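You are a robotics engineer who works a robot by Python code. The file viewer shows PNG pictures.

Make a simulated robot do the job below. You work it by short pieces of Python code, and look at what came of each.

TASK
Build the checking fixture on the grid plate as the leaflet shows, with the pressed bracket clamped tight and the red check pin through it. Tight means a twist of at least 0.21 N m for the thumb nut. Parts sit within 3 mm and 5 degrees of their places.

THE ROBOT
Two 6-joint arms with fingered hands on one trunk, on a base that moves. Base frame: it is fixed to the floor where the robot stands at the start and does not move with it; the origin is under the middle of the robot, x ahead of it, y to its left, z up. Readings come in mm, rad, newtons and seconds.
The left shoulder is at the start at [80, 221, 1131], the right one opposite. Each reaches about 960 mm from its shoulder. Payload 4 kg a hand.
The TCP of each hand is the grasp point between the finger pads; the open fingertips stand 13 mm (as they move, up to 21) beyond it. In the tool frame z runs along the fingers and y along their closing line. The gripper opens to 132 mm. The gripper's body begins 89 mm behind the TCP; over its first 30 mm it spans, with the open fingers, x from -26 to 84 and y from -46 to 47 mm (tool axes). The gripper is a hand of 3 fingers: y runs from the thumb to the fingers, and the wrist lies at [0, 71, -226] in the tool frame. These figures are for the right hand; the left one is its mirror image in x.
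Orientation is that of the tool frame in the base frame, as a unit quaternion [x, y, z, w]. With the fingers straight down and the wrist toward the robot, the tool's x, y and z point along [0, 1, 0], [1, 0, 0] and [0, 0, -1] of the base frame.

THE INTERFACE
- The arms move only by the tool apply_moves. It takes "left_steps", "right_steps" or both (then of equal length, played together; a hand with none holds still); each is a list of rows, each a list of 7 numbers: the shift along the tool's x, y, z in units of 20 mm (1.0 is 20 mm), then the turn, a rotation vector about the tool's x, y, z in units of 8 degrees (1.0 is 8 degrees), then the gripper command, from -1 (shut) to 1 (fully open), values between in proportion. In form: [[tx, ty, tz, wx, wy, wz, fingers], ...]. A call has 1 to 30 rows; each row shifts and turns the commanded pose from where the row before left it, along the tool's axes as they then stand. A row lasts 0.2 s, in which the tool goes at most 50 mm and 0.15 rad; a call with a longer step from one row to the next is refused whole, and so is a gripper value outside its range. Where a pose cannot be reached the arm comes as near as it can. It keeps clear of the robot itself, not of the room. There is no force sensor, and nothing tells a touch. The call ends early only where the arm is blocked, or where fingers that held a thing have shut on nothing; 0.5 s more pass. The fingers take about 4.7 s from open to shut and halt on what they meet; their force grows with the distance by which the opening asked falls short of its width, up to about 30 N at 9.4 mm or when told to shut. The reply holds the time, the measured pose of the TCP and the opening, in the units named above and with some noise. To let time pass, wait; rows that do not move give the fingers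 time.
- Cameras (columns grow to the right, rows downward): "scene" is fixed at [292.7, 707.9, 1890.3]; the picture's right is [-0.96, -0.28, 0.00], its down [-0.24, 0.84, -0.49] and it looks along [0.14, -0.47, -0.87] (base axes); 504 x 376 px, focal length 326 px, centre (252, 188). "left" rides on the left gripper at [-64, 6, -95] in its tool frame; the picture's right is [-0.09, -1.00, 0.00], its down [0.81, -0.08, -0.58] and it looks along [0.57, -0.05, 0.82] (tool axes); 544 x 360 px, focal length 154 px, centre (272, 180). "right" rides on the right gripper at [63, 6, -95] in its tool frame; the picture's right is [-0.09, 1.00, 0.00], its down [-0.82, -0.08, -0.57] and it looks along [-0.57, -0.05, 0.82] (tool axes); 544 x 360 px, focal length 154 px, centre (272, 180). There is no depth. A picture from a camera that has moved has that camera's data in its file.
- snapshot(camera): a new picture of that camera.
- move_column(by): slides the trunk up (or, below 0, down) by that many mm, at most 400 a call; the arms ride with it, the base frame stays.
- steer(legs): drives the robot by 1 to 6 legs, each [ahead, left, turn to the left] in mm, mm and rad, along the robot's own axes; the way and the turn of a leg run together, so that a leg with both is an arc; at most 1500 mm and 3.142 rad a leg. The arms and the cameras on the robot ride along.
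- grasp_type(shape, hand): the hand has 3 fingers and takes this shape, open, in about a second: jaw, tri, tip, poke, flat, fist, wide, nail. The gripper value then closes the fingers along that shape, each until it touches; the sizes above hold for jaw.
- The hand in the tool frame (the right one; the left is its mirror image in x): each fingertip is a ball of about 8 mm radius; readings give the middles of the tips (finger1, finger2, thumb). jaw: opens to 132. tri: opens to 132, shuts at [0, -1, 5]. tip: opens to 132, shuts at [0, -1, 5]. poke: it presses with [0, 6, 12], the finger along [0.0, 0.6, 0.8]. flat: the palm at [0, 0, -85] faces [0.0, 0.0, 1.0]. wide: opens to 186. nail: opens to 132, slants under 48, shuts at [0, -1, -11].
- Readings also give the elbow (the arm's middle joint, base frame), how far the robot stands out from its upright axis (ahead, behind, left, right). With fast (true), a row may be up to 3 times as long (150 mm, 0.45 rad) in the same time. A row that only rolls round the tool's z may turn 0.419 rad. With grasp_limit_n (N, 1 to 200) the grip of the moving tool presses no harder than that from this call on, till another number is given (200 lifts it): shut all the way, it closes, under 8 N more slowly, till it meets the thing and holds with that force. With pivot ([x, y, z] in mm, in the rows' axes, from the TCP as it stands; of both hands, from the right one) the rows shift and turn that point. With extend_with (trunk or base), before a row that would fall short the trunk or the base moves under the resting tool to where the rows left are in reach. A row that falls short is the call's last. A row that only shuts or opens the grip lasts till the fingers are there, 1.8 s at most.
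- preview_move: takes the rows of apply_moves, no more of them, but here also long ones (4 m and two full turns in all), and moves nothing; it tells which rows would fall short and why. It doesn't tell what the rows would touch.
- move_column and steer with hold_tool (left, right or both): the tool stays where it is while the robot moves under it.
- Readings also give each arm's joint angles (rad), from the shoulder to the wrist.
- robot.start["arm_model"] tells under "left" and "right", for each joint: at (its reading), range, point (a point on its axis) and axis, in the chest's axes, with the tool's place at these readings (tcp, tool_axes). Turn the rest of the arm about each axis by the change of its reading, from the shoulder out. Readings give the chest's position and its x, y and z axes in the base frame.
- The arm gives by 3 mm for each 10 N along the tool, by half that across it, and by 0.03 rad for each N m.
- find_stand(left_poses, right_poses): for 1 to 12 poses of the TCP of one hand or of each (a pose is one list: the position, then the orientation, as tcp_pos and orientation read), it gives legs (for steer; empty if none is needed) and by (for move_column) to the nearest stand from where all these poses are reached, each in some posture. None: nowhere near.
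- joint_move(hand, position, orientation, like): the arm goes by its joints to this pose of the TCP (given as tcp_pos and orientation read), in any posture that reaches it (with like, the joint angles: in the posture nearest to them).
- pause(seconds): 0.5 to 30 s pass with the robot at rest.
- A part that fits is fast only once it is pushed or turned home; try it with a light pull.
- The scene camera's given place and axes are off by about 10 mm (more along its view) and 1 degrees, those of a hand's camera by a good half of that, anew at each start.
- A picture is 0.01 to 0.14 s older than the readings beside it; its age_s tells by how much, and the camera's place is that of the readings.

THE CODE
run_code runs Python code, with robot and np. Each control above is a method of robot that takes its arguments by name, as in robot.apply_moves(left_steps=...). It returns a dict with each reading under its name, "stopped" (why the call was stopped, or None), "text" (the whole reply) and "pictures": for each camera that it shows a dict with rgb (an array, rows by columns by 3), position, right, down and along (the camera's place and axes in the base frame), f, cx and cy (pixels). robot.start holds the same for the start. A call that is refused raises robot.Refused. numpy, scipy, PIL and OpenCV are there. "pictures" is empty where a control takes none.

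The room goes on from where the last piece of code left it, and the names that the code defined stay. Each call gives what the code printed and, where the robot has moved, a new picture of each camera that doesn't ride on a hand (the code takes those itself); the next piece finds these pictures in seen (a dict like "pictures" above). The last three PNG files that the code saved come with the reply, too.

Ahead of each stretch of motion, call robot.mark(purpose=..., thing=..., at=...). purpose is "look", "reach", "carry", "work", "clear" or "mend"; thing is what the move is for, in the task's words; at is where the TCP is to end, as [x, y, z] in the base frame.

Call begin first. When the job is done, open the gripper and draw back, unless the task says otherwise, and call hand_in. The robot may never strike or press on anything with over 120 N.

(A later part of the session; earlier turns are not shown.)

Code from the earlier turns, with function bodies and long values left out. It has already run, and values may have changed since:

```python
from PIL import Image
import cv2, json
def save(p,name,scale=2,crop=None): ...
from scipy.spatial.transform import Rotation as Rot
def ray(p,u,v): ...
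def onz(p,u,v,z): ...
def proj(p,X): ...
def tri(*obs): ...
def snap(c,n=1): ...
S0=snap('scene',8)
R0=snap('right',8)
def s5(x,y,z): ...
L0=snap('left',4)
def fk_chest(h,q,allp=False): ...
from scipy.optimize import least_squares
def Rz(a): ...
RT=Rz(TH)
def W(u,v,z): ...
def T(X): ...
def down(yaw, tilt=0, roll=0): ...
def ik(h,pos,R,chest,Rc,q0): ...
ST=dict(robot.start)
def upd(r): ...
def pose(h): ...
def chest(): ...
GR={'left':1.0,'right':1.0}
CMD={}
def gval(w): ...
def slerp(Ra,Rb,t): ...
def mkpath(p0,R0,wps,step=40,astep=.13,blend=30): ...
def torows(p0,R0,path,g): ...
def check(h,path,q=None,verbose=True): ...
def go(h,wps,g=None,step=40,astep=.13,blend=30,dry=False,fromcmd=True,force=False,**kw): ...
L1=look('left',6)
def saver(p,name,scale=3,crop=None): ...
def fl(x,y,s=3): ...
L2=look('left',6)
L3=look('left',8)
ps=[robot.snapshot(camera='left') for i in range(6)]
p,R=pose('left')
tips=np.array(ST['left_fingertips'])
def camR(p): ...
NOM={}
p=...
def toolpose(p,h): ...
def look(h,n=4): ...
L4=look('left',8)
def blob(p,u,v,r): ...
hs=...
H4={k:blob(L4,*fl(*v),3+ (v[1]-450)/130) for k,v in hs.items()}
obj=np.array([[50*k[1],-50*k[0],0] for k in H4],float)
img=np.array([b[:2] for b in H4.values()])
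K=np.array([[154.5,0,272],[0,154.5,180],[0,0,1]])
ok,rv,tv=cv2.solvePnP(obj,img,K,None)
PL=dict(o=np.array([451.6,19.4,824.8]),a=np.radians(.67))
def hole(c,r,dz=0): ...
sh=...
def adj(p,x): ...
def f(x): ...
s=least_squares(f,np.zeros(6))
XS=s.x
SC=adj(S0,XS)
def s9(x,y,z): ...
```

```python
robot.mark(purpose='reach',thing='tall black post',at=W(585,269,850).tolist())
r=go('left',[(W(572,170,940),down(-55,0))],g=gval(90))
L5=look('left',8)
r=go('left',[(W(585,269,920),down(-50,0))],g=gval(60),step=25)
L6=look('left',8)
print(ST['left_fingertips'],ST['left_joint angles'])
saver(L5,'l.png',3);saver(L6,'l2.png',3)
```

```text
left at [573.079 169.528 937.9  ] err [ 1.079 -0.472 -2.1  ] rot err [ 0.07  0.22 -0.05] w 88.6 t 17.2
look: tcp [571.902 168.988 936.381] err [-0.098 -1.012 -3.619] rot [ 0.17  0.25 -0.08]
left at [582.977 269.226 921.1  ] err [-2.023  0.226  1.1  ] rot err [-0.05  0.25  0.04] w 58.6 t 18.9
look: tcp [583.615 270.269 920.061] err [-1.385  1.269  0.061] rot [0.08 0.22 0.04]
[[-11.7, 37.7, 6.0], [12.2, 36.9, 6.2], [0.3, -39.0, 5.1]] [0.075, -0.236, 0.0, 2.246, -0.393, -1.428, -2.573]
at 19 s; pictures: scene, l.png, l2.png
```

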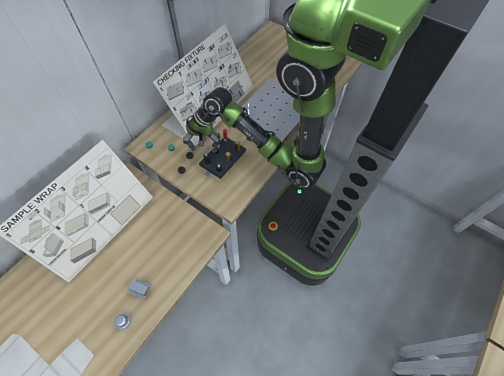

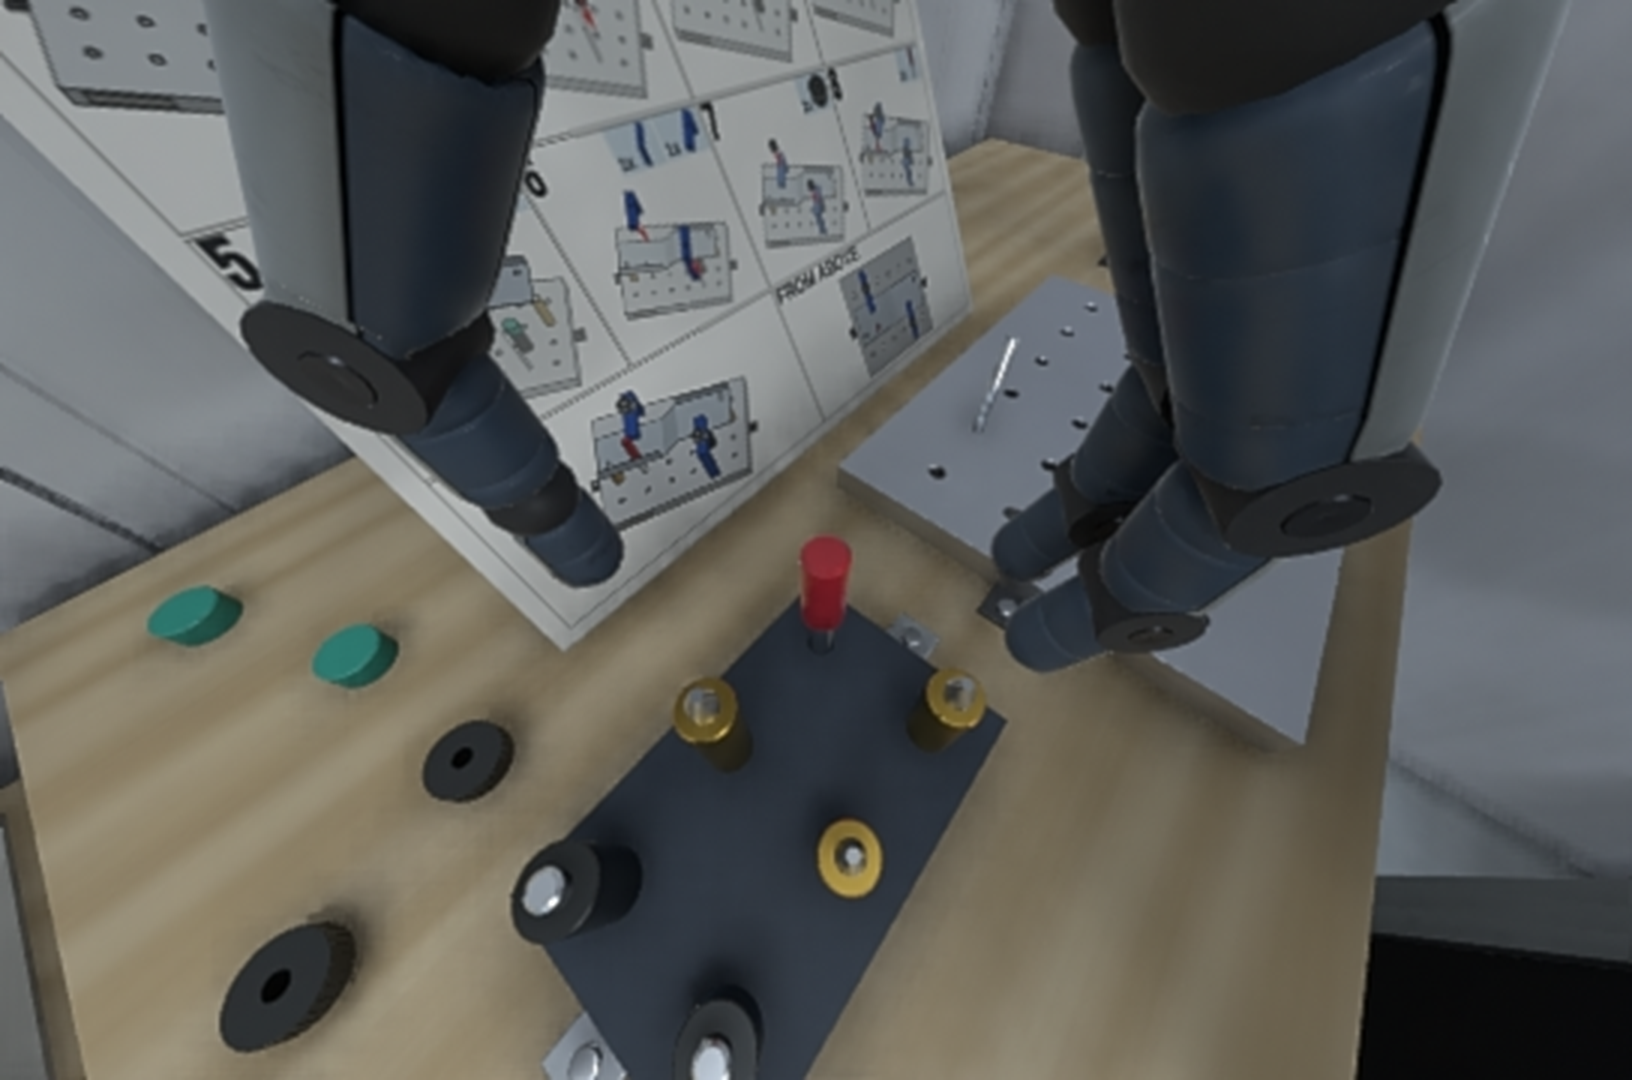

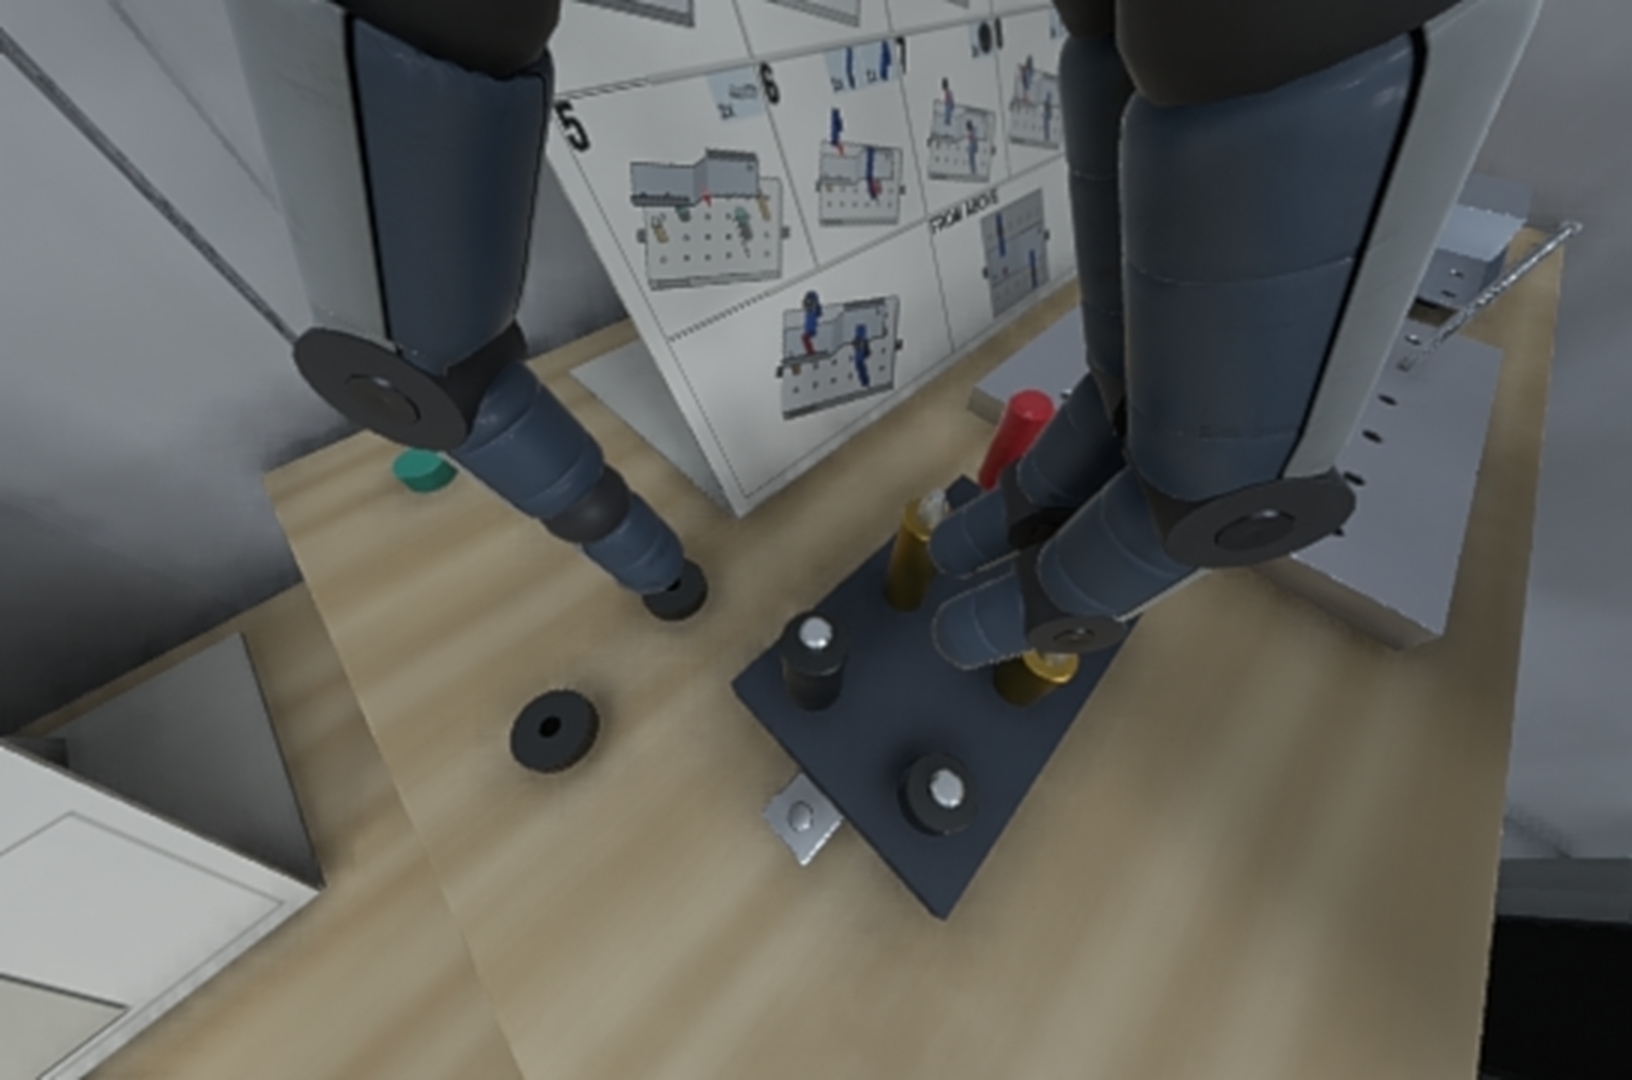

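```python
for n,a,b in [('bt',(543,889),(816,632)),('bs',(710,1060),(946,789)),('red',(825,555),(1030,406)),('n2',(276,987),(549,726)),('n1',(461,758),(673,584)),('leafBL',(567,651),(740,518)),('pBL',(838,468),(972,386)),('g2',(351,649),(422,465)),('screw',(584,1062),(801,817)),('br1',(706,711),(927,517)),('br2',(849,858),(1050,661))]:
    X,e=tri((L5,*fl(*a)),(L6,*fl(*b))); print(n,T(X),np.round(e,2))
c,Rc=chest();print(T(c))
for dz in [0,50,100,150]:
    print('dz',dz)
    for n,p,ys in [('41',hole(4,1,30),[-30,-15,0]),('41pad',hole(4,1,110),[-30,-15,0]),('12',hole(1,2,20),[-40,-20,0]),('52',hole(5,2,40),[-55,-30]),('pad',W(833,344,822),[-50,0]),('40',hole(4,0,100),[-120,-60,-30])]:
        print(n,[(y,)+ik('left',p,down(y),c+[0,0,dz],Rc,[-.5,.3,0,1.5,-.6,-1.7,-1.7])[1:] for y in ys])
```

```text
bt [583.745 270.498 871.894] [0.57 0.57]
bs [523.399 270.396 844.742] [0.76 0.76]
red [586.076 146.67  893.205] [0.5 0.5]
n2 [645.672 359.244 820.168] [0.06 0.06]
n1 [666.869 286.078 819.323] [0.92 0.92]
leafBL [684.628 231.782 805.167] [0.33 0.33]
pBL [653.752  50.846 816.085] [0.31 0.31]
g2 [763.415 317.511 840.329] [30.12 30.12]
screw [553.562 308.387 806.707] [0.75 0.75]
br1 [584.744 209.579 876.789] [0.6 0.6]
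br2 [522.274 209.476 848.801] [1.11 1.11]
[ 175.593  -16.967 1410.9  ]
dz 0
41 [(-30, 0.0, -0.06), (-15, 0.0, -0.18), (0, 0.0, -0.27)]
41pad [(-30, 0.0, -0.23), (-15, 0.0, -0.36), (0, 0.0, -0.47)]
12 [(-40, 0.0, 0.18), (-20, 0.0, -0.02), (0, 0.0, -0.2)]
52 [(-55, 0.0, 0.25), (-30, 0.0, 0.03)]
pad [(-50, 0.0, 0.5), (0, 0.0, 0.61)]
40 [(-120, 0.0, 0.46), (-60, 0.0, 0.0), (-30, 0.0, -0.28)]
dz 50
41 [(-30, 0.0, 0.06), (-15, 0.0, -0.05), (0, 0.0, -0.13)]
41pad [(-30, 0.0, -0.12), (-15, 0.0, -0.25), (0, 0.0, -0.35)]
12 [(-40, 0.0, 0.29), (-20, 0.0, 0.09), (0, 0.0, -0.08)]
52 [(-55, 0.0, 0.37), (-30, 0.0, 0.16)]
pad [(-50, 0.0, 0.59), (0, 0.0, 0.42)]
40 [(-120, 0.0, 0.52), (-60, 0.0, 0.11), (-30, 0.0, -0.18)]
dz 100
41 [(-30, 0.0, 0.2), (-15, 0.0, 0.1), (0, 0.0, 0.03)]
41pad [(-30, 0.0, -0.01), (-15, 0.0, -0.13), (0, 0.0, -0.22)]
12 [(-40, 0.0, 0.41), (-20, 0.0, 0.21), (0, 0.0, 0.06)]
52 [(-55, 0.0, 0.5), (-30, 0.0, 0.33)]
pad [(-50, 0.0, 0.56), (0, 0.071, 0.18)]
40 [(-120, 0.0, 0.58), (-60, 0.0, 0.21), (-30, 0.0, -0.06)]
dz 150
41 [(-30, 0.0, 0.36), (-15, 0.0, 0.29), (0, 0.0, 0.24)]
41pad [(-30, 0.0, 0.11), (-15, 0.0, 0.01), (0, 0.0, -0.07)]
12 [(-40, 0.0, 0.53), (-20, 0.0, 0.34), (0, 0.0, 0.2)]
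52 [(-55, 0.0, 0.53), (-30, 0.03, 0.18)]
pad [(-50, 0.062, 0.18), (0, 0.165, 0.18)]
40 [(-120, 0.0, 0.66), (-60, 0.0, 0.33), (-30, 0.0, 0.07)]
at 19 s; pictures: none, as the robot has not moved
```

```python
V={'L1':L1,'L2':L2,'L3':L3,'L4':L4,'L5':L5,'L6':L6}
man={'A':dict(L1=(520,817),L2=(188,801),L6=(669,341)),
'B':dict(L1=(830,848),L2=(507,793),L5=(631,367),L6=(818,268)),
'C':dict(L1=(1160,882),L2=(809,788),L3=(387,868),L4=(298,524),L5=(773,289),L6=(928,212)),
'D':dict(L1=(1510,913),L2=(1095,782),L3=(733,806),L4=(541,392),L5=(869,238)),
'E':dict(L2=(1362,776),L3=(1007,762),L4=(699,310),L5=(942,197)),
'F':dict(L2=(806,1020),L4=(475,664),L5=(824,420),L6=(952,352)),
'G':dict(L2=(189,1065),L5=(567,651),L6=(740,518),L1=(486,1076)),
'H':dict(L2=(1358,1013),L3=(1032,984),L4=(777,446),L5=(973,311)),
'I':dict(L2=(812,534),L3=(337,573)),'J':dict(L1=(528,243),L2=(118,231)),'K':dict(L2=(815,254),L3=(283,238)),'L':dict(L1=(851,570),L2=(495,531),L6=(755,60))}
def gray(p): return np.asarray(p['rgb'],np.float32).mean(2)
def hp(H,x): y=np.c_[x,np.ones(len(x))]@H.T; return y[:,:2]/y[:,2:]
def match(ref,img,H,pts,w=9,s=4,thr=.9):
    # H: ref->img in index coords
    Wp=cv2.warpPerspective(img,H,ref.shape[::-1],flags=cv2.INTER_CUBIC|cv2.WARP_INVERSE_MAP)
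    a=cv2.GaussianBlur(ref,(0,0),1.);b=cv2.GaussianBlur(Wp,(0,0),.8);out={}
    for i,(x,y) in enumerate(pts):
        x,y=int(x),int(y)
        if min(x,y)<w+s or x>=ref.shape[1]-w-s or y>=ref.shape[0]-w-s: continue
        B=b[y-w-s:y+w+s+1,x-w-s:x+w+s+1]
        if B.min()<=1: continue
        c=cv2.matchTemplate(B,a[y-w:y+w+1,x-w:x+w+1],cv2.TM_CCOEFF_NORMED)
        j,k=np.unravel_index(c.argmax(),c.shape)
        if c.max()<thr or j in(0,2*s) or k in(0,2*s): continue
        g=np.array([c[j,k+1]-c[j,k-1],c[j+1,k]-c[j-1,k]])/2
        xy=(c[j+1,k+1]+c[j-1,k-1]-c[j+1,k-1]-c[j-1,k+1])/4
        Hs=np.array([[c[j,k+1]+c[j,k-1]-2*c[j,k],xy],[xy,c[j+1,k]+c[j-1,k]-2*c[j,k]]])
        if np.linalg.eigvalsh(Hs).max()>-.015: continue
        d=-np.linalg.solve(Hs,g)
        out[i]=hp(H,np.array([[x+k-s+d[0],y+j-s+d[1]]]))[0]
    return out
ref=gray(L2); mask=np.zeros(ref.shape,np.uint8)
cv2.fillPoly(mask,[np.array([fl(*q) for q in [(110,150),(1400,200),(1335,985),(215,1035)]],np.int32)],255)
for poly in [[(180,0),(590,0),(580,620),(430,620),(250,380)],[(1020,0),(1600,0),(1450,560),(1200,720),(1050,720)]]:
    cv2.fillPoly(mask,[np.array([fl(*q) for q in poly],np.int32)],0)
fp=cv2.goodFeaturesToTrack(cv2.GaussianBlur(ref,(0,0),1.),110,.01,9,mask=mask,blockSize=7)[:,0].round()
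OBS=[]
for n in ['L1','L3','L4','L5','L6']:
    ks=[k for k in man if n in man[k]]
    H,_=cv2.findHomography(np.array([fl(*man[k]['L2']) for k in ks])-.5,np.array([fl(*man[k][n]) for k in ks])-.5)
    for it in range(4):
        m=match(ref,gray(V[n]),H,fp); ids=list(m)
        H,inl=cv2.findHomography(fp[ids],np.array([m[i] for i in ids]),cv2.RANSAC,.8)
    res=hp(H,fp[ids])-np.array([m[i] for i in ids])
    print(n,len(ids),inl.sum(),res[inl[:,0]>0].std())
    OBS+=[(n,i,m[i]+.5) for i,ok in zip(ids,inl[:,0]) if ok]
names=list(V)
man2={'bt':dict(L5=(543,889),L6=(816,632)),'bs':dict(L5=(710,1060),L6=(946,789)),'red':dict(L5=(825,555),L6=(1030,406)),'n2':dict(L5=(276,987),L6=(549,726)),'scr':dict(L5=(584,1062),L6=(801,817)),'tc':dict(L4=(893,179),L5=(993,139)),'tc2':dict(L6=(263,475),L1=(449,596)),'pFL':dict(L5=(1305,744),L6=(1444,631)),'pBL':dict(L4=(433,781),L5=(838,468),L6=(972,386))}
HO=[('L4',k,np.array(b[:2])) for k,b in H4.items()]
for n,d in [('L5',{(0,3):(936,471),(2,3):(1011,393),(3,3):(1042,360),(4,3):(1067,331),(5,3):(1091,306),(2,2):(1080,424)}),('L6',{(3,0):(1387,400),(2,0):(1373,436)})]:
    for k,v in d.items(): HO.append((n,k,np.array(fl(*v))))
X0=np.array([tri(*[(V[n],*fl(*v)) for n,v in d.items()])[0] for d in man2.values()])
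def views(x): return {n:adj(adj(V[n],x[:6]),x[6+6*i:12+6*i]) for i,n in enumerate(names)}
def f(x):
    Q=views(x);k=6+6*len(names); pl=x[k:k+3]; pp=x[k+3:k+8]; Xs=x[k+8:].reshape(-1,3)
    r=[x[:3]/4,x[3:6]/.008,(x[6:k].reshape(-1,6)/np.array([1.2]*3+[.003]*3)).ravel()]
    nrm=RT@np.array([-np.cos(pl[0])*np.cos(pl[1]),-np.cos(pl[0])*np.sin(pl[1]),np.sin(pl[0])])
    q=Q['L2'];D=np.c_[(fp+.5-[272,180])/154.5,np.ones(len(fp))]@camR(q).T
    P3=q['position']+D*((pl[2]+nrm@(W(750,0,930)-q['position']))/(D@nrm))[:,None]
    for n in names:
        o=[a for a in OBS if a[0]==n]
        if o: r.append(((proj(Q[n],P3[[a[1] for a in o]])-np.array([a[2] for a in o]))/.2).ravel())
    for n,kk,uv in HO: r.append((proj(Q[n],RT@(pp[:3]+Rz(pp[3])@np.array([kk[1],-kk[0],0])*pp[4]))-uv)/(.15 if n=='L4' else .4))
    for X,d in zip(Xs,man2.values()):
        for n,v in d.items(): r.append((proj(Q[n],X)-fl(*v))/.4)
    return np.concatenate(r)
x0=np.r_[np.zeros(6+6*len(names)),.5,0,0,PL['o'],PL['a'],50,X0.ravel()]
s=least_squares(f,x0,loss='soft_l1',x_scale='jac');x=s.x;k=6+6*len(names)
sd=np.sqrt(np.diag(np.linalg.inv(s.jac.T@s.jac)))
print('rms',s.fun.std(),'mount',x[:6],sd[:6]);print('leaf',x[k:k+3],'plate',x[k+3:k+8],sd[k+3:k+8])
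cm=dict(L1=(752,130,985),L2=(738,20,985),L3=(742,-105,985),L4=(560,-70,935),L5=(572,170,940),L6=(585,269,920))
for i,n in enumerate(names):
    t,R=toolpose(adj(V[n],x[6+6*i:12+6*i]),'left'); print(n,'vis-read',T(t-V[n]['tcp']),'vis-cmd',T(t)-cm[n],np.degrees(x[9+6*i:12+6*i]))
for n,X in zip(man2,x[k+8:].reshape(-1,3)): print(n,T(X))
XM=x[:6].copy();Q=views(x)
```

```text
L1 62 62 0.11541470526668117
L3 45 45 0.10242363660839447
L4 18 18 0.10858206431707106
L5 48 48 0.10076961803264849
L6 53 53 0.07983204222902626
rms 0.5476968635960733 mount [-1.977  2.557  4.439 -0.002 -0.01  -0.004] [2.368 3.688 4.142 0.002 0.003 0.003]
leaf [ 0.523  0.012 -4.657] plate [450.206  12.241 822.417   0.009  50.104] [2.473 2.371 5.598 0.004 0.285]
L1 vis-read [-0.283  0.482  0.287] vis-cmd [ 1.628 -0.01  -0.681] [ 0.052  0.076 -0.098]
L2 vis-read [ 1.179 -0.077 -1.893] vis-cmd [ 0.204 -0.285 -0.957] [-0.026 -0.038  0.059]
L3 vis-read [0.253 0.204 0.041] vis-cmd [-0.402 -2.505 -0.051] [ 0.021 -0.016  0.072]
L4 vis-read [-1.395 -0.786 -0.065] vis-cmd [-2.306 -1.889  2.466] [ 0.009 -0.067 -0.004]
L5 vis-read [0.17  0.404 0.345] vis-cmd [ 0.072 -0.608 -3.274] [ 0.018  0.1   -0.042]
L6 vis-read [ 0.387 -0.807  0.666] vis-cmd [-0.998  0.461  0.727] [-0.102 -0.109 -0.023]
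bt [584.091 263.924 871.695]
bs [524.292 263.618 844.755]
red [585.833 142.679 895.056]
n2 [644.727 350.9   819.8  ]
scr [553.969 300.864 806.87 ]
tc [ 906.853 -645.065  808.255]
tc2 [900.859 405.912 808.825]
pFL [402.243  48.85  825.833]
pBL [651.116  48.727 820.783]
at 19 s; pictures: none, as the robot has not moved
```

```python
from scipy.ndimage import map_coordinates, gaussian_filter
def ballsil(p,c,r,n=48):
    d=c-p['position'];D=np.linalg.norm(d);d=d/D
    a=np.cross(d,p['down']);a/=np.linalg.norm(a);b=np.cross(d,a)
    t=np.linspace(0,2*np.pi,n,endpoint=False)[:,None]; N=a*np.cos(t)+b*np.sin(t)
    return c-d*r*r/D+N*r*np.sqrt(1-r*r/D/D),N
def circ(c,r,R=np.eye(3),n=48):
    t=np.linspace(0,2*np.pi,n,endpoint=False)[:,None];N=R[:,0]*np.cos(t)+R[:,1]*np.sin(t)
    return c+r*N,N
def show(p,name,curves=(),crop=None,scale=6,gamma=.7,flip=True):
    im=(np.clip(np.asarray(p['rgb'],float)/255,0,1)**gamma*255).astype('uint8');Hh,Ww=im.shape[:2]
    if flip: im=im[::-1,::-1]
    x0,y0,x1,y1=crop or (0,0,Ww,Hh)
    im=cv2.resize(np.ascontiguousarray(im[y0:y1,x0:x1]),None,fx=scale,fy=scale,interpolation=cv2.INTER_CUBIC)
    cols=[(255,255,0),(0,255,255),(255,0,255),(0,255,0),(255,80,0)]
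    for i,c in enumerate(curves):
        c=np.atleast_2d(c); uv=proj(p,c) if c.shape[1]==3 else c
        if flip: uv=[Ww,Hh]-uv
        for q in (uv-[x0,y0])*scale-.5:
            if np.abs(q).max()<5000: cv2.circle(im,(int(q[0]*16),int(q[1]*16)),20,cols[i%5],-1,cv2.LINE_AA,4)
    Image.fromarray(im).save(name)
for n in ['L4','L5']:
    L=V[n];cs=L['tcp']+L['tips']@L['R'].T;q=adj(L,XM)
    show(L,n+'.png',[np.vstack([ballsil(L,c,8)[0] for c in cs]),proj(q,np.vstack([ballsil(q,c,8)[0] for c in cs]))],(140,140,420,245),6)
```

```text
at 19 s; pictures: L4.png, L5.png
```

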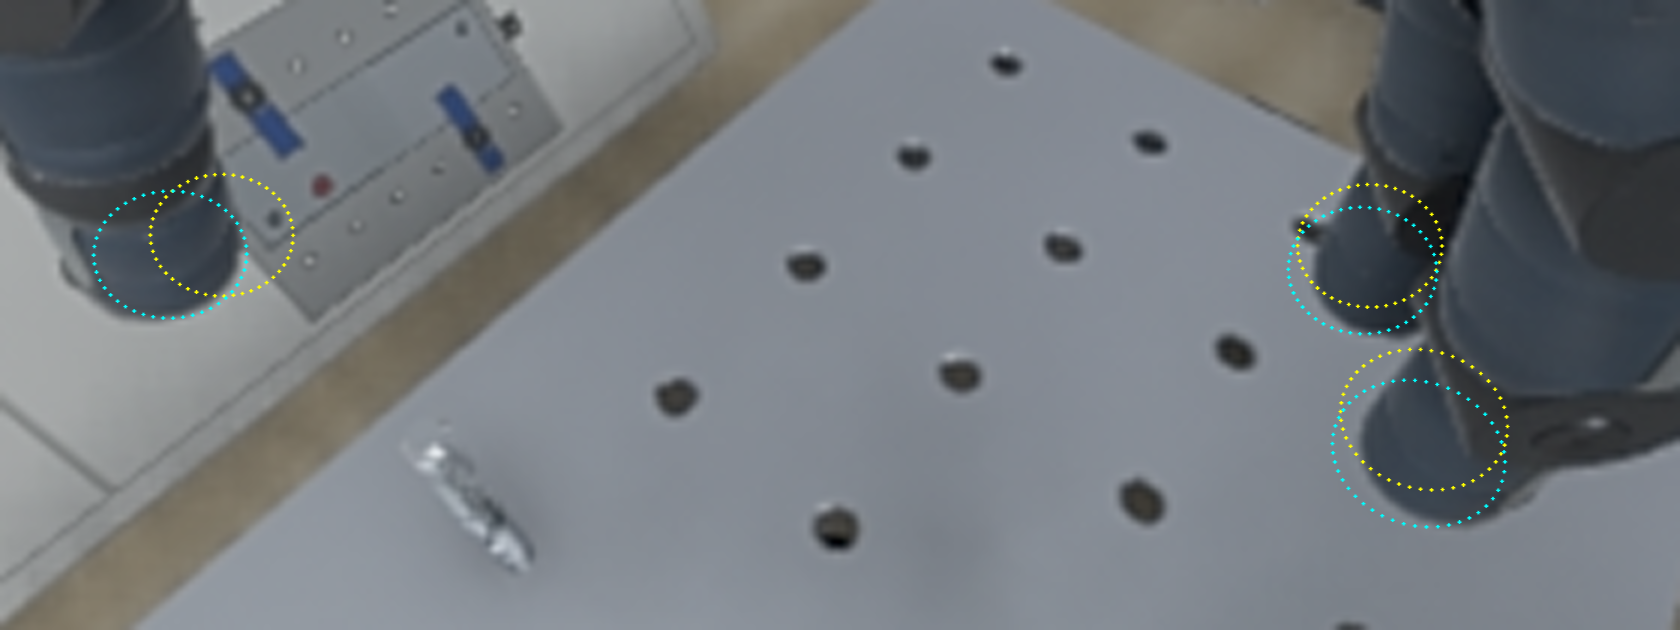

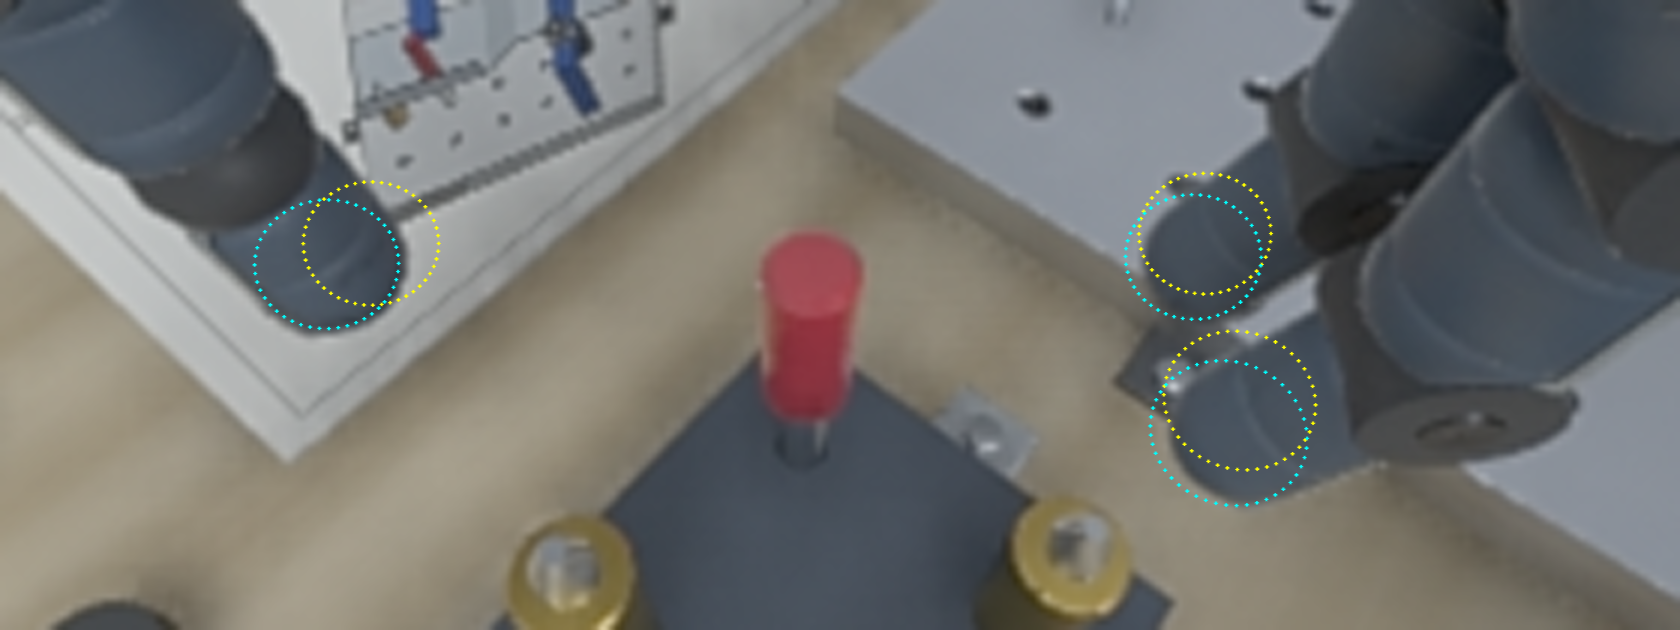

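```python
FT={'L4':{2:[(238,255),(225,290),(190,313),(155,320),(120,312)],1:[(1316,270),(1330,305),(1360,330),(1390,335)],0:[(1362,440),(1375,480),(1410,515),(1450,526)]},
'L5':{2:[(407,262),(395,300),(360,327),(325,335),(290,325)],1:[(1144,250),(1152,220),(1153,285)],0:[(1172,420),(1185,465),(1215,495),(1250,503)]}}
def f2(x):
    r=list(f(x[:-2]))
    for n,d in FT.items():
        L=V[n];cs=L['tcp']+L['tips']@L['R'].T;q=adj(L,x[:6])
        for i,pts in d.items():
            for a,b in pts:
                o,dd=ray(q,544-140-a/6,360-140-b/6); r.append((np.linalg.norm(np.cross(cs[i]-o,dd))-x[-1 if i==2 else -2])/.5)
    r+=[(x[-1]-8.3)/.6,(x[-2]-8)/.5]
    return np.array(r)
s=least_squares(f2,np.r_[x,8,8],loss='soft_l1',x_scale='jac');x2=s.x
sd=np.sqrt(np.diag(np.linalg.inv(s.jac.T@s.jac)))
print('rms',s.fun.std(),s.fun[-28:],'mount',x2[:6],sd[:6],x2[-2:]);print('plate',x2[k+3:k+8],sd[k+3:k+8])
for i,n in enumerate(names):
    t,R=toolpose(adj(V[n],x2[6+6*i:12+6*i]),'left'); print(n,'vis-read',T(t-V[n]['tcp']),'vis-cmd',T(t)-cm[n],np.degrees(x2[9+6*i:12+6*i]))
for n,X in zip(man2,x2[k+8:-2].reshape(-1,3)): print(n,T(X))
XM=x2[:6].copy();Q=views(x2)
```

```text
rms 0.5636150391955567 [-0.911 -2.159 -1.211 -0.734 -0.     0.094 -0.674 -0.165  1.095  1.042 -0.126 -0.679 -0.286 -0.664  0.723  1.155  0.971  0.964 -0.044  0.248  0.449
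  0.492  0.291 -0.104  0.061 -0.799  0.778 -0.072] mount [-0.874  1.728  7.796 -0.003 -0.01  -0.005] [0.523 0.436 0.641 0.002 0.003 0.002] [7.964 8.767]
plate [452.518  12.458 819.582   0.01   50.082] [0.953 1.071 1.419 0.003 0.26 ]
L1 vis-read [-0.542 -0.194 -0.018] vis-cmd [ 1.369 -0.686 -0.987] [ 0.064  0.081 -0.108]
L2 vis-read [ 0.95  -0.489 -2.179] vis-cmd [-0.025 -0.698 -1.243] [-0.017 -0.032  0.051]
L3 vis-read [ 0.06   0.261 -0.189] vis-cmd [-0.595 -2.448 -0.281] [ 0.029 -0.008  0.067]
L4 vis-read [-0.808 -0.154  0.207] vis-cmd [-1.718 -1.257  2.739] [ 0.021 -0.051 -0.016]
L5 vis-read [0.401 0.936 0.547] vis-cmd [ 0.303 -0.076 -3.072] [ 0.023  0.116 -0.05 ]
L6 vis-read [ 0.476 -0.467  0.866] vis-cmd [-0.909  0.802  0.928] [-0.097 -0.101 -0.035]
bt [585.949 264.205 868.781]
bs [526.2   263.806 841.819]
red [587.844 143.042 892.17 ]
n2 [646.452 351.202 816.941]
scr [555.831 301.065 803.966]
tc [ 909.741 -643.542  805.843]
tc2 [902.395 406.545 806.08 ]
pFL [404.563  49.019 822.929]
pBL [653.265  49.222 818.002]
at 19 s; pictures: none, as the robot has not moved
```

```python
MOUNT={'left':XM,'right':np.zeros(6)}
PL=dict(o=x2[k+3:k+6].copy(),a=x2[k+6])
def cylsil(p,c0,hgt,r,R=np.eye(3),n=48,top=True,bot=True,side=True):
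    ax=R[:,2];P=[];N=[]
    if top:
        a,b=circ(c0+ax*hgt,r,R,n);P.append(a);N.append(b)
    if bot:
        a,b=circ(c0,r,R,n);m=((p['position']-a)*b).sum(1)>0;P.append(a[m]);N.append(b[m])
    d=p['position']-c0;d=d-ax*(d@ax);D=np.linalg.norm(d)
    if D>r*1.3 and side:
        d/=D;e=np.cross(ax,d)
        for sg in(1,-1):
            nn=d*r/D+sg*e*np.sqrt(1-r*r/D/D);t=np.linspace(0,hgt,max(3,int(hgt/2.5)))[1:-1,None]
            P.append(c0+nn*r+ax*t);N.append(np.tile(nn,(len(t),1)))
    return np.vstack(P),np.vstack(N)
def edges(p,P,N,rng=2.5):
    if '_sm' not in p: p['_sm']=gaussian_filter(np.sqrt(np.asarray(p['rgb'],float))*16,(.5,.5,0))
    uv=proj(p,P);return uv
def sample_edge(p,uv,nr,rng):
    if '_sm' not in p: p['_sm']=gaussian_filter(np.asarray(p['rgb'],float),(.5,.5,0))
    t=np.arange(-rng-.5,rng+.51,.1);xy=uv[:,None]+nr[:,None]*t[None,:,None]-.5
    I=np.stack([map_coordinates(p['_sm'][...,c],[xy[...,1],xy[...,0]],order=3,mode='nearest') for c in range(3)],-1)
    g=np.linalg.norm(I[:,10:]-I[:,:-10],axis=-1);tt=t[5:-5]
    j=(g*np.exp(-tt**2/(2*(rng*1.2)**2))).argmax(1)
    for it in range(8):
        ar=np.arange(len(j));up=g[ar,np.minimum(j+1,len(tt)-1)]>g[ar,j];dn=g[ar,np.maximum(j-1,0)]>g[ar,j];j=j+up-(dn&~up)
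    gm=g[np.arange(len(j)),j]
    ok=(j>0)&(j<len(tt)-1)&(gm>3)&(uv[:,0]>2)&(uv[:,1]>2)&(uv[:,0]<p['cx']*2-2)&(uv[:,1]<p['cy']*2-2)
    return uv+nr*tt[j][:,None],ok
def curve_fit_edges(model,x0,sig,rngs=(3,2,1.5,1.2),verbose=True):
    # model(x,x_fixed)-> list of (view, P(n,3), Tangent(n,3))
    x=np.array(x0,float);sig=np.array(sig,float)
    for rng in rngs:
        xf=x.copy();E=[]
        for p,P,Tg in model(x,xf):
            uv=proj(p,P);t=proj(p,P+Tg*.05)-uv;t/=np.linalg.norm(t,axis=1)[:,None]+1e-12;nr=t[:,::-1]*[1,-1]
            e,ok=sample_edge(p,uv,nr,rng)
            if 'mask' in p:
                ij=np.clip(uv.astype(int),0,[543,359]);ok&=~p['mask'][ij[:,1],ij[:,0]]
            E.append((e,nr,ok))
        def ff(y): return np.concatenate([((proj(p,P)-e)*nr).sum(1)[ok]/.3 for (p,P,Tg),(e,nr,ok) in zip(model(y,xf),E)]+[np.repeat((y-x0)/sig/4,16)])
        s=least_squares(ff,x,loss='cauchy',x_scale=np.minimum(sig,1));x=s.x
    if verbose: print('  n',sum(o[2].sum() for o in E),'med px',round(float(np.median(np.abs(s.fun[:-16*len(x)]))*.3),2),end=' ')
    return x
def cylc(p,c0,hgt,r,fix=None,R=np.eye(3),n=48,top=True,bot=True,side=True):
    ax=R[:,2];P=[];Tg=[];cf=c0 if fix is None else fix
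    if top:
        a,b=circ(c0+ax*hgt,r,R,n);P.append(a);Tg.append(np.cross(ax,b))
    df=p['position']-cf;df=df-ax*(df@ax);Df=np.linalg.norm(df)
    if Df>22:
        d=p['position']-c0;d=d-ax*(d@ax);D=np.linalg.norm(d);d/=D;e=np.cross(ax,d);am=np.arccos(min(r/D,1))
        if bot:
            t=np.linspace(-am,am,n//2)[:,None];b=d*np.cos(t)+e*np.sin(t);P.append(c0+b*r);Tg.append(np.cross(ax,b))
        if side:
            for sg in(1,-1):
                nn=d*np.cos(am)+sg*e*np.sin(am);t=np.linspace(0,hgt,12)[1:-1,None]
                P.append(c0+nn*r+ax*t);Tg.append(np.tile(ax,(len(t),1)))
    return p,np.vstack(P),np.vstack(Tg)
init=dict(bt=[586,264,815,860,12],bs=[526,264,815,833,12],br1=[586.5,204,815,872,10],br2=[526,204,815,846,10],br3=[527,143.5,815,860,10],red=[587.8,143,850,892,8],n1=[668,279,802,817,16],n2=[646.5,351,802,817,16])
FIT={}
for n,x0_ in init.items():
    vs=[Q['L5']]+([Q['L6']] if n!='br3' else [])
    FIT[n]=curve_fit_edges(lambda y,yf:[cylc(p,W(*y[:3]),y[3]-y[2],y[4],W(*yf[:3])) for p in vs],x0_,[3,3,5,5,1] if n!='br3' else [.5,.5,5,8,.3]);print(n,FIT[n])
for n,cr in [('L5',(40,170,350,360)),('L6',(150,120,400,310))]:
    show(Q[n],n+'.png',[cylc(Q[n],W(*y[:3]),y[3]-y[2],y[4])[1] for y in FIT.values()],cr,5)
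```

```text
n 164 med px 0.2 bt [585.692 264.366 819.183 860.874  11.95 ]
  n 149 med px 0.2 bs [525.703 263.89  817.966 838.286  11.902]
  n 163 med px 0.2 br1 [586.348 203.919 818.092 874.452  10.004]
  n 120 med px 0.1 br2 [526.013 203.524 818.043 850.195   9.943]
  n 85 med px 0.1 br3 [526.596 143.475 819.54  863.257  10.23 ]
  n 167 med px 0.22 red [586.425 144.196 851.785 893.799   8.75 ]
  n 161 med px 0.1 n1 [667.831 279.023 806.485 815.428  15.268]
code22:52: RuntimeWarning: invalid value encountered in arccos
  d=p['position']-c0;d=d-ax*(d@ax);D=np.linalg.norm(d);d/=D;e=np.cross(ax,d);am=np.arccos(min(r/D,1))
  n 175 med px 0.18 n2 [646.367 350.914 806.835 816.533  15.199]
at 19 s; pictures: L5.png, L6.png
```

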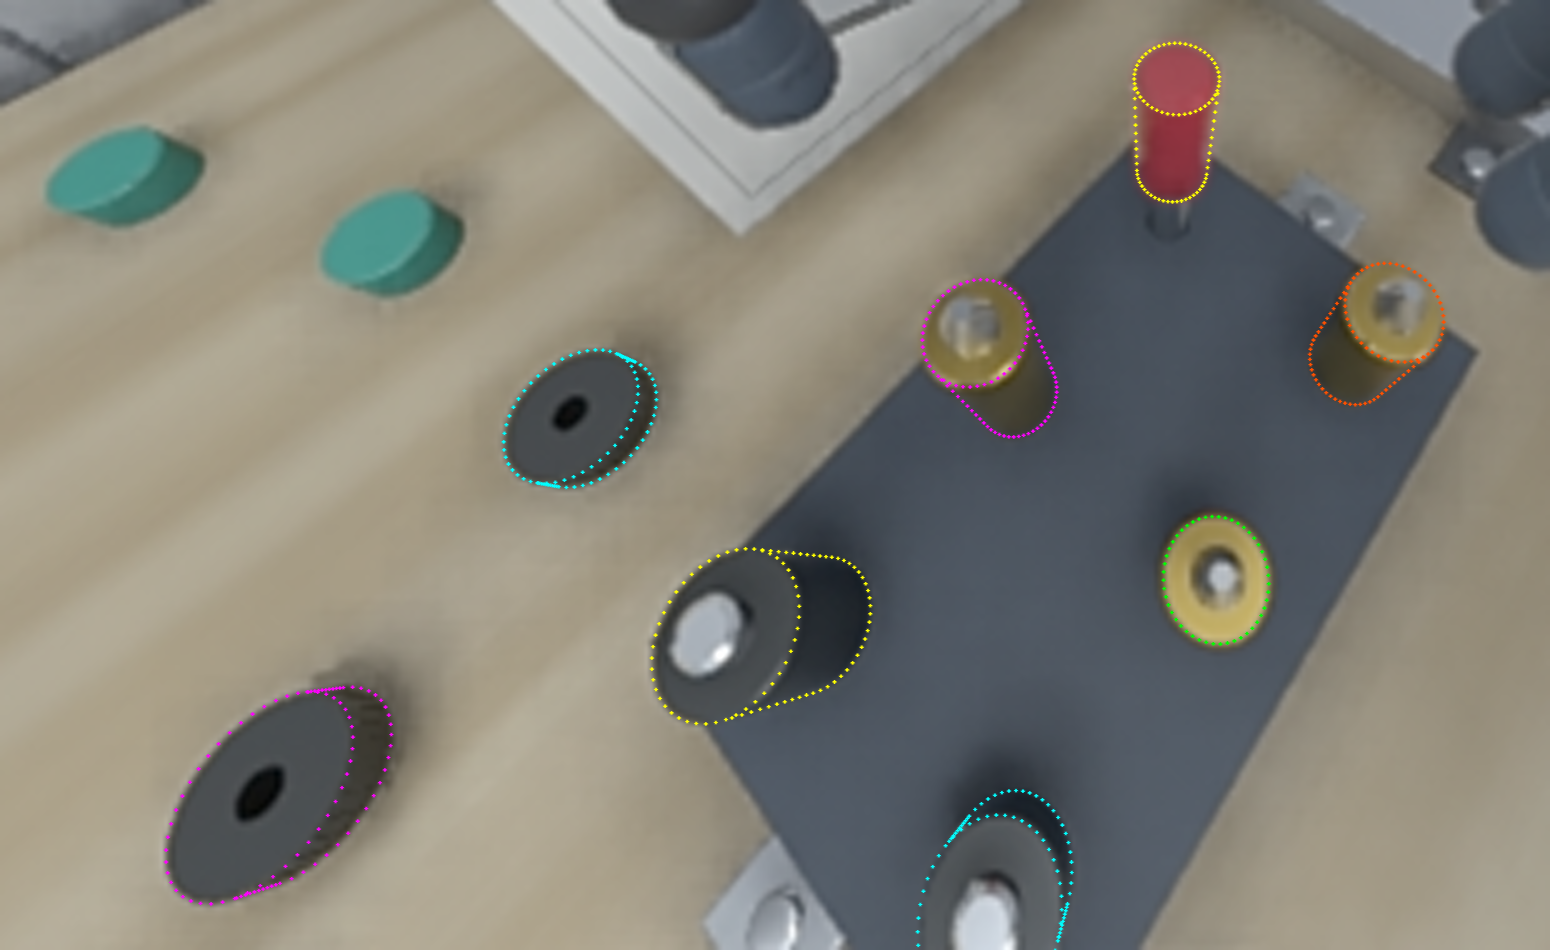

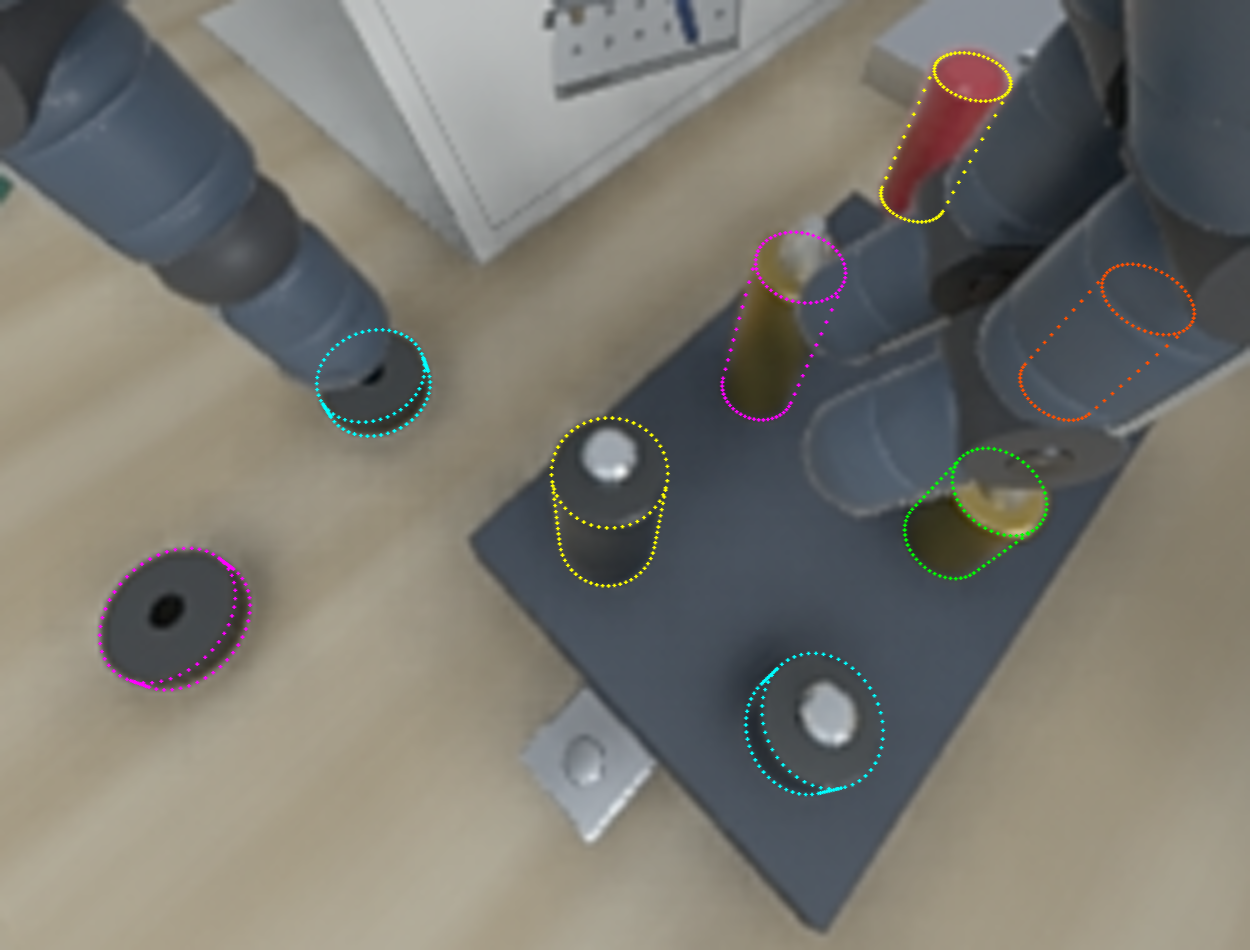

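```python
_look=look
def look(h,n=4):
    p=_look(h,n); return adj(p,MOUNT[h])
R=down(-55)
tgt=W(585.7,264.4,854)-R@[0,1.5,0]
robot.mark(purpose='reach',thing='tall black post',at=tgt.tolist())
go('left',[(tgt,R)],g=gval(44),step=20)
L=look('left');print(L['tips'])
def fitpost(L,c,hgt,r,sz=1.0,**kw):
    y=curve_fit_edges(lambda y,yf:[cylc(L,W(*y),hgt,r,W(*yf),**kw)],c,[3,3,sz]);
    print('post',y,'in tool',L['R'].T@(W(*y)-L['tcp']));return y
y=fitpost(L,[585.7,264.4,818],43,12)
show(L,'l.png',[cylc(L,W(*y),43,12)[1]],(150,110,400,300),5)
```

```text
left at [584.926 265.04  854.6  ] err [-2.003 -0.22   0.6  ] rot err [-0.18  0.18 -0.14] w 43.5 t 20.3
look: tcp [584.822 266.699 855.277] err [-2.107  1.439  1.277] rot [-0.04  0.22 -0.24]
[[-11.3  29.6   5.4]
 [ 11.9  30.2   5.1]
 [  0.4 -30.6   3.6]]
  n 88 med px 0.17 post [586.147 264.116 817.963] in tool [ 2.938  0.252 37.31 ]
at 20 s; pictures: scene, l.png
```

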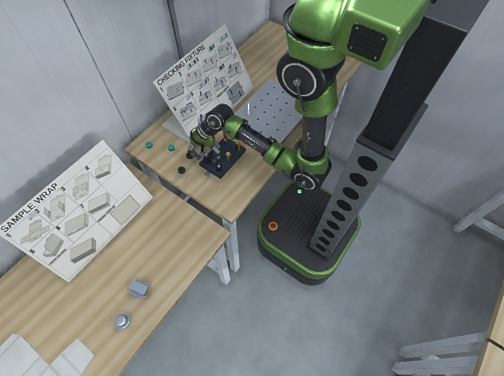

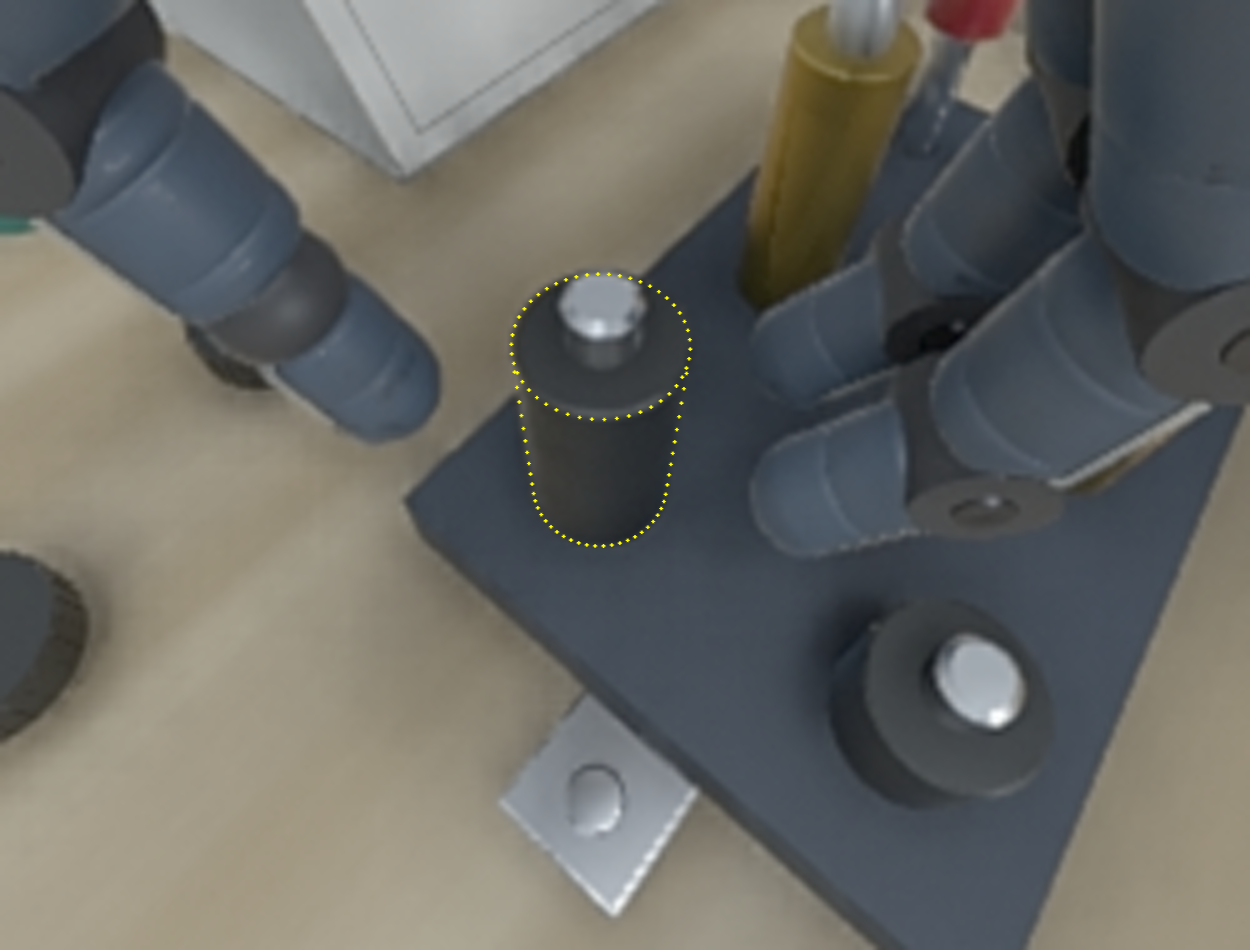

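```python
def nudge(h,d,g=None,R=None,**kw):
    p,R0=CMD[h]; return go(h,[(p+np.array(d,float),R0 if R is None else R)],g=g,**kw)
def grip(h,g,n=1,**kw):
    GR[h]=g; r=upd(robot.apply_moves(**{h+'_steps':[[0,0,0,0,0,0,g]]*n},**kw)); print('w',ST[h+'_width'],ST[h+'_fingertips'],'t',ST['time']); return r
nudge('left',R@[2.8,-1.2,0.5],g=gval(32))
grip('left',-1,grasp_limit_n=20)
L=look('left')
y=fitpost(L,[585.7,264.4,818],43,12)
show(L,'l.png',[cylc(L,W(*y),43,12)[1]],(150,110,400,300),5)
```

```text
left at [587.071 264.118 854.3  ] err [-2.447  0.463  0.8  ] rot err [-0.18  0.18 -0.14] w 31.5 t 21.0
w 17.2 [[-11.9, 16.9, 5.3], [12.3, 16.5, 4.2], [-0.1, -14.2, 3.1]] t 22.2
look: tcp [587.911 264.843 853.016] err [-1.607  1.188 -0.484] rot [-0.06  0.19 -0.11]
  n 79 med px 0.37 post [585.08  263.117 816.716] in tool [-0.166  3.19  36.311]
at 22 s; pictures: scene, l.png
```

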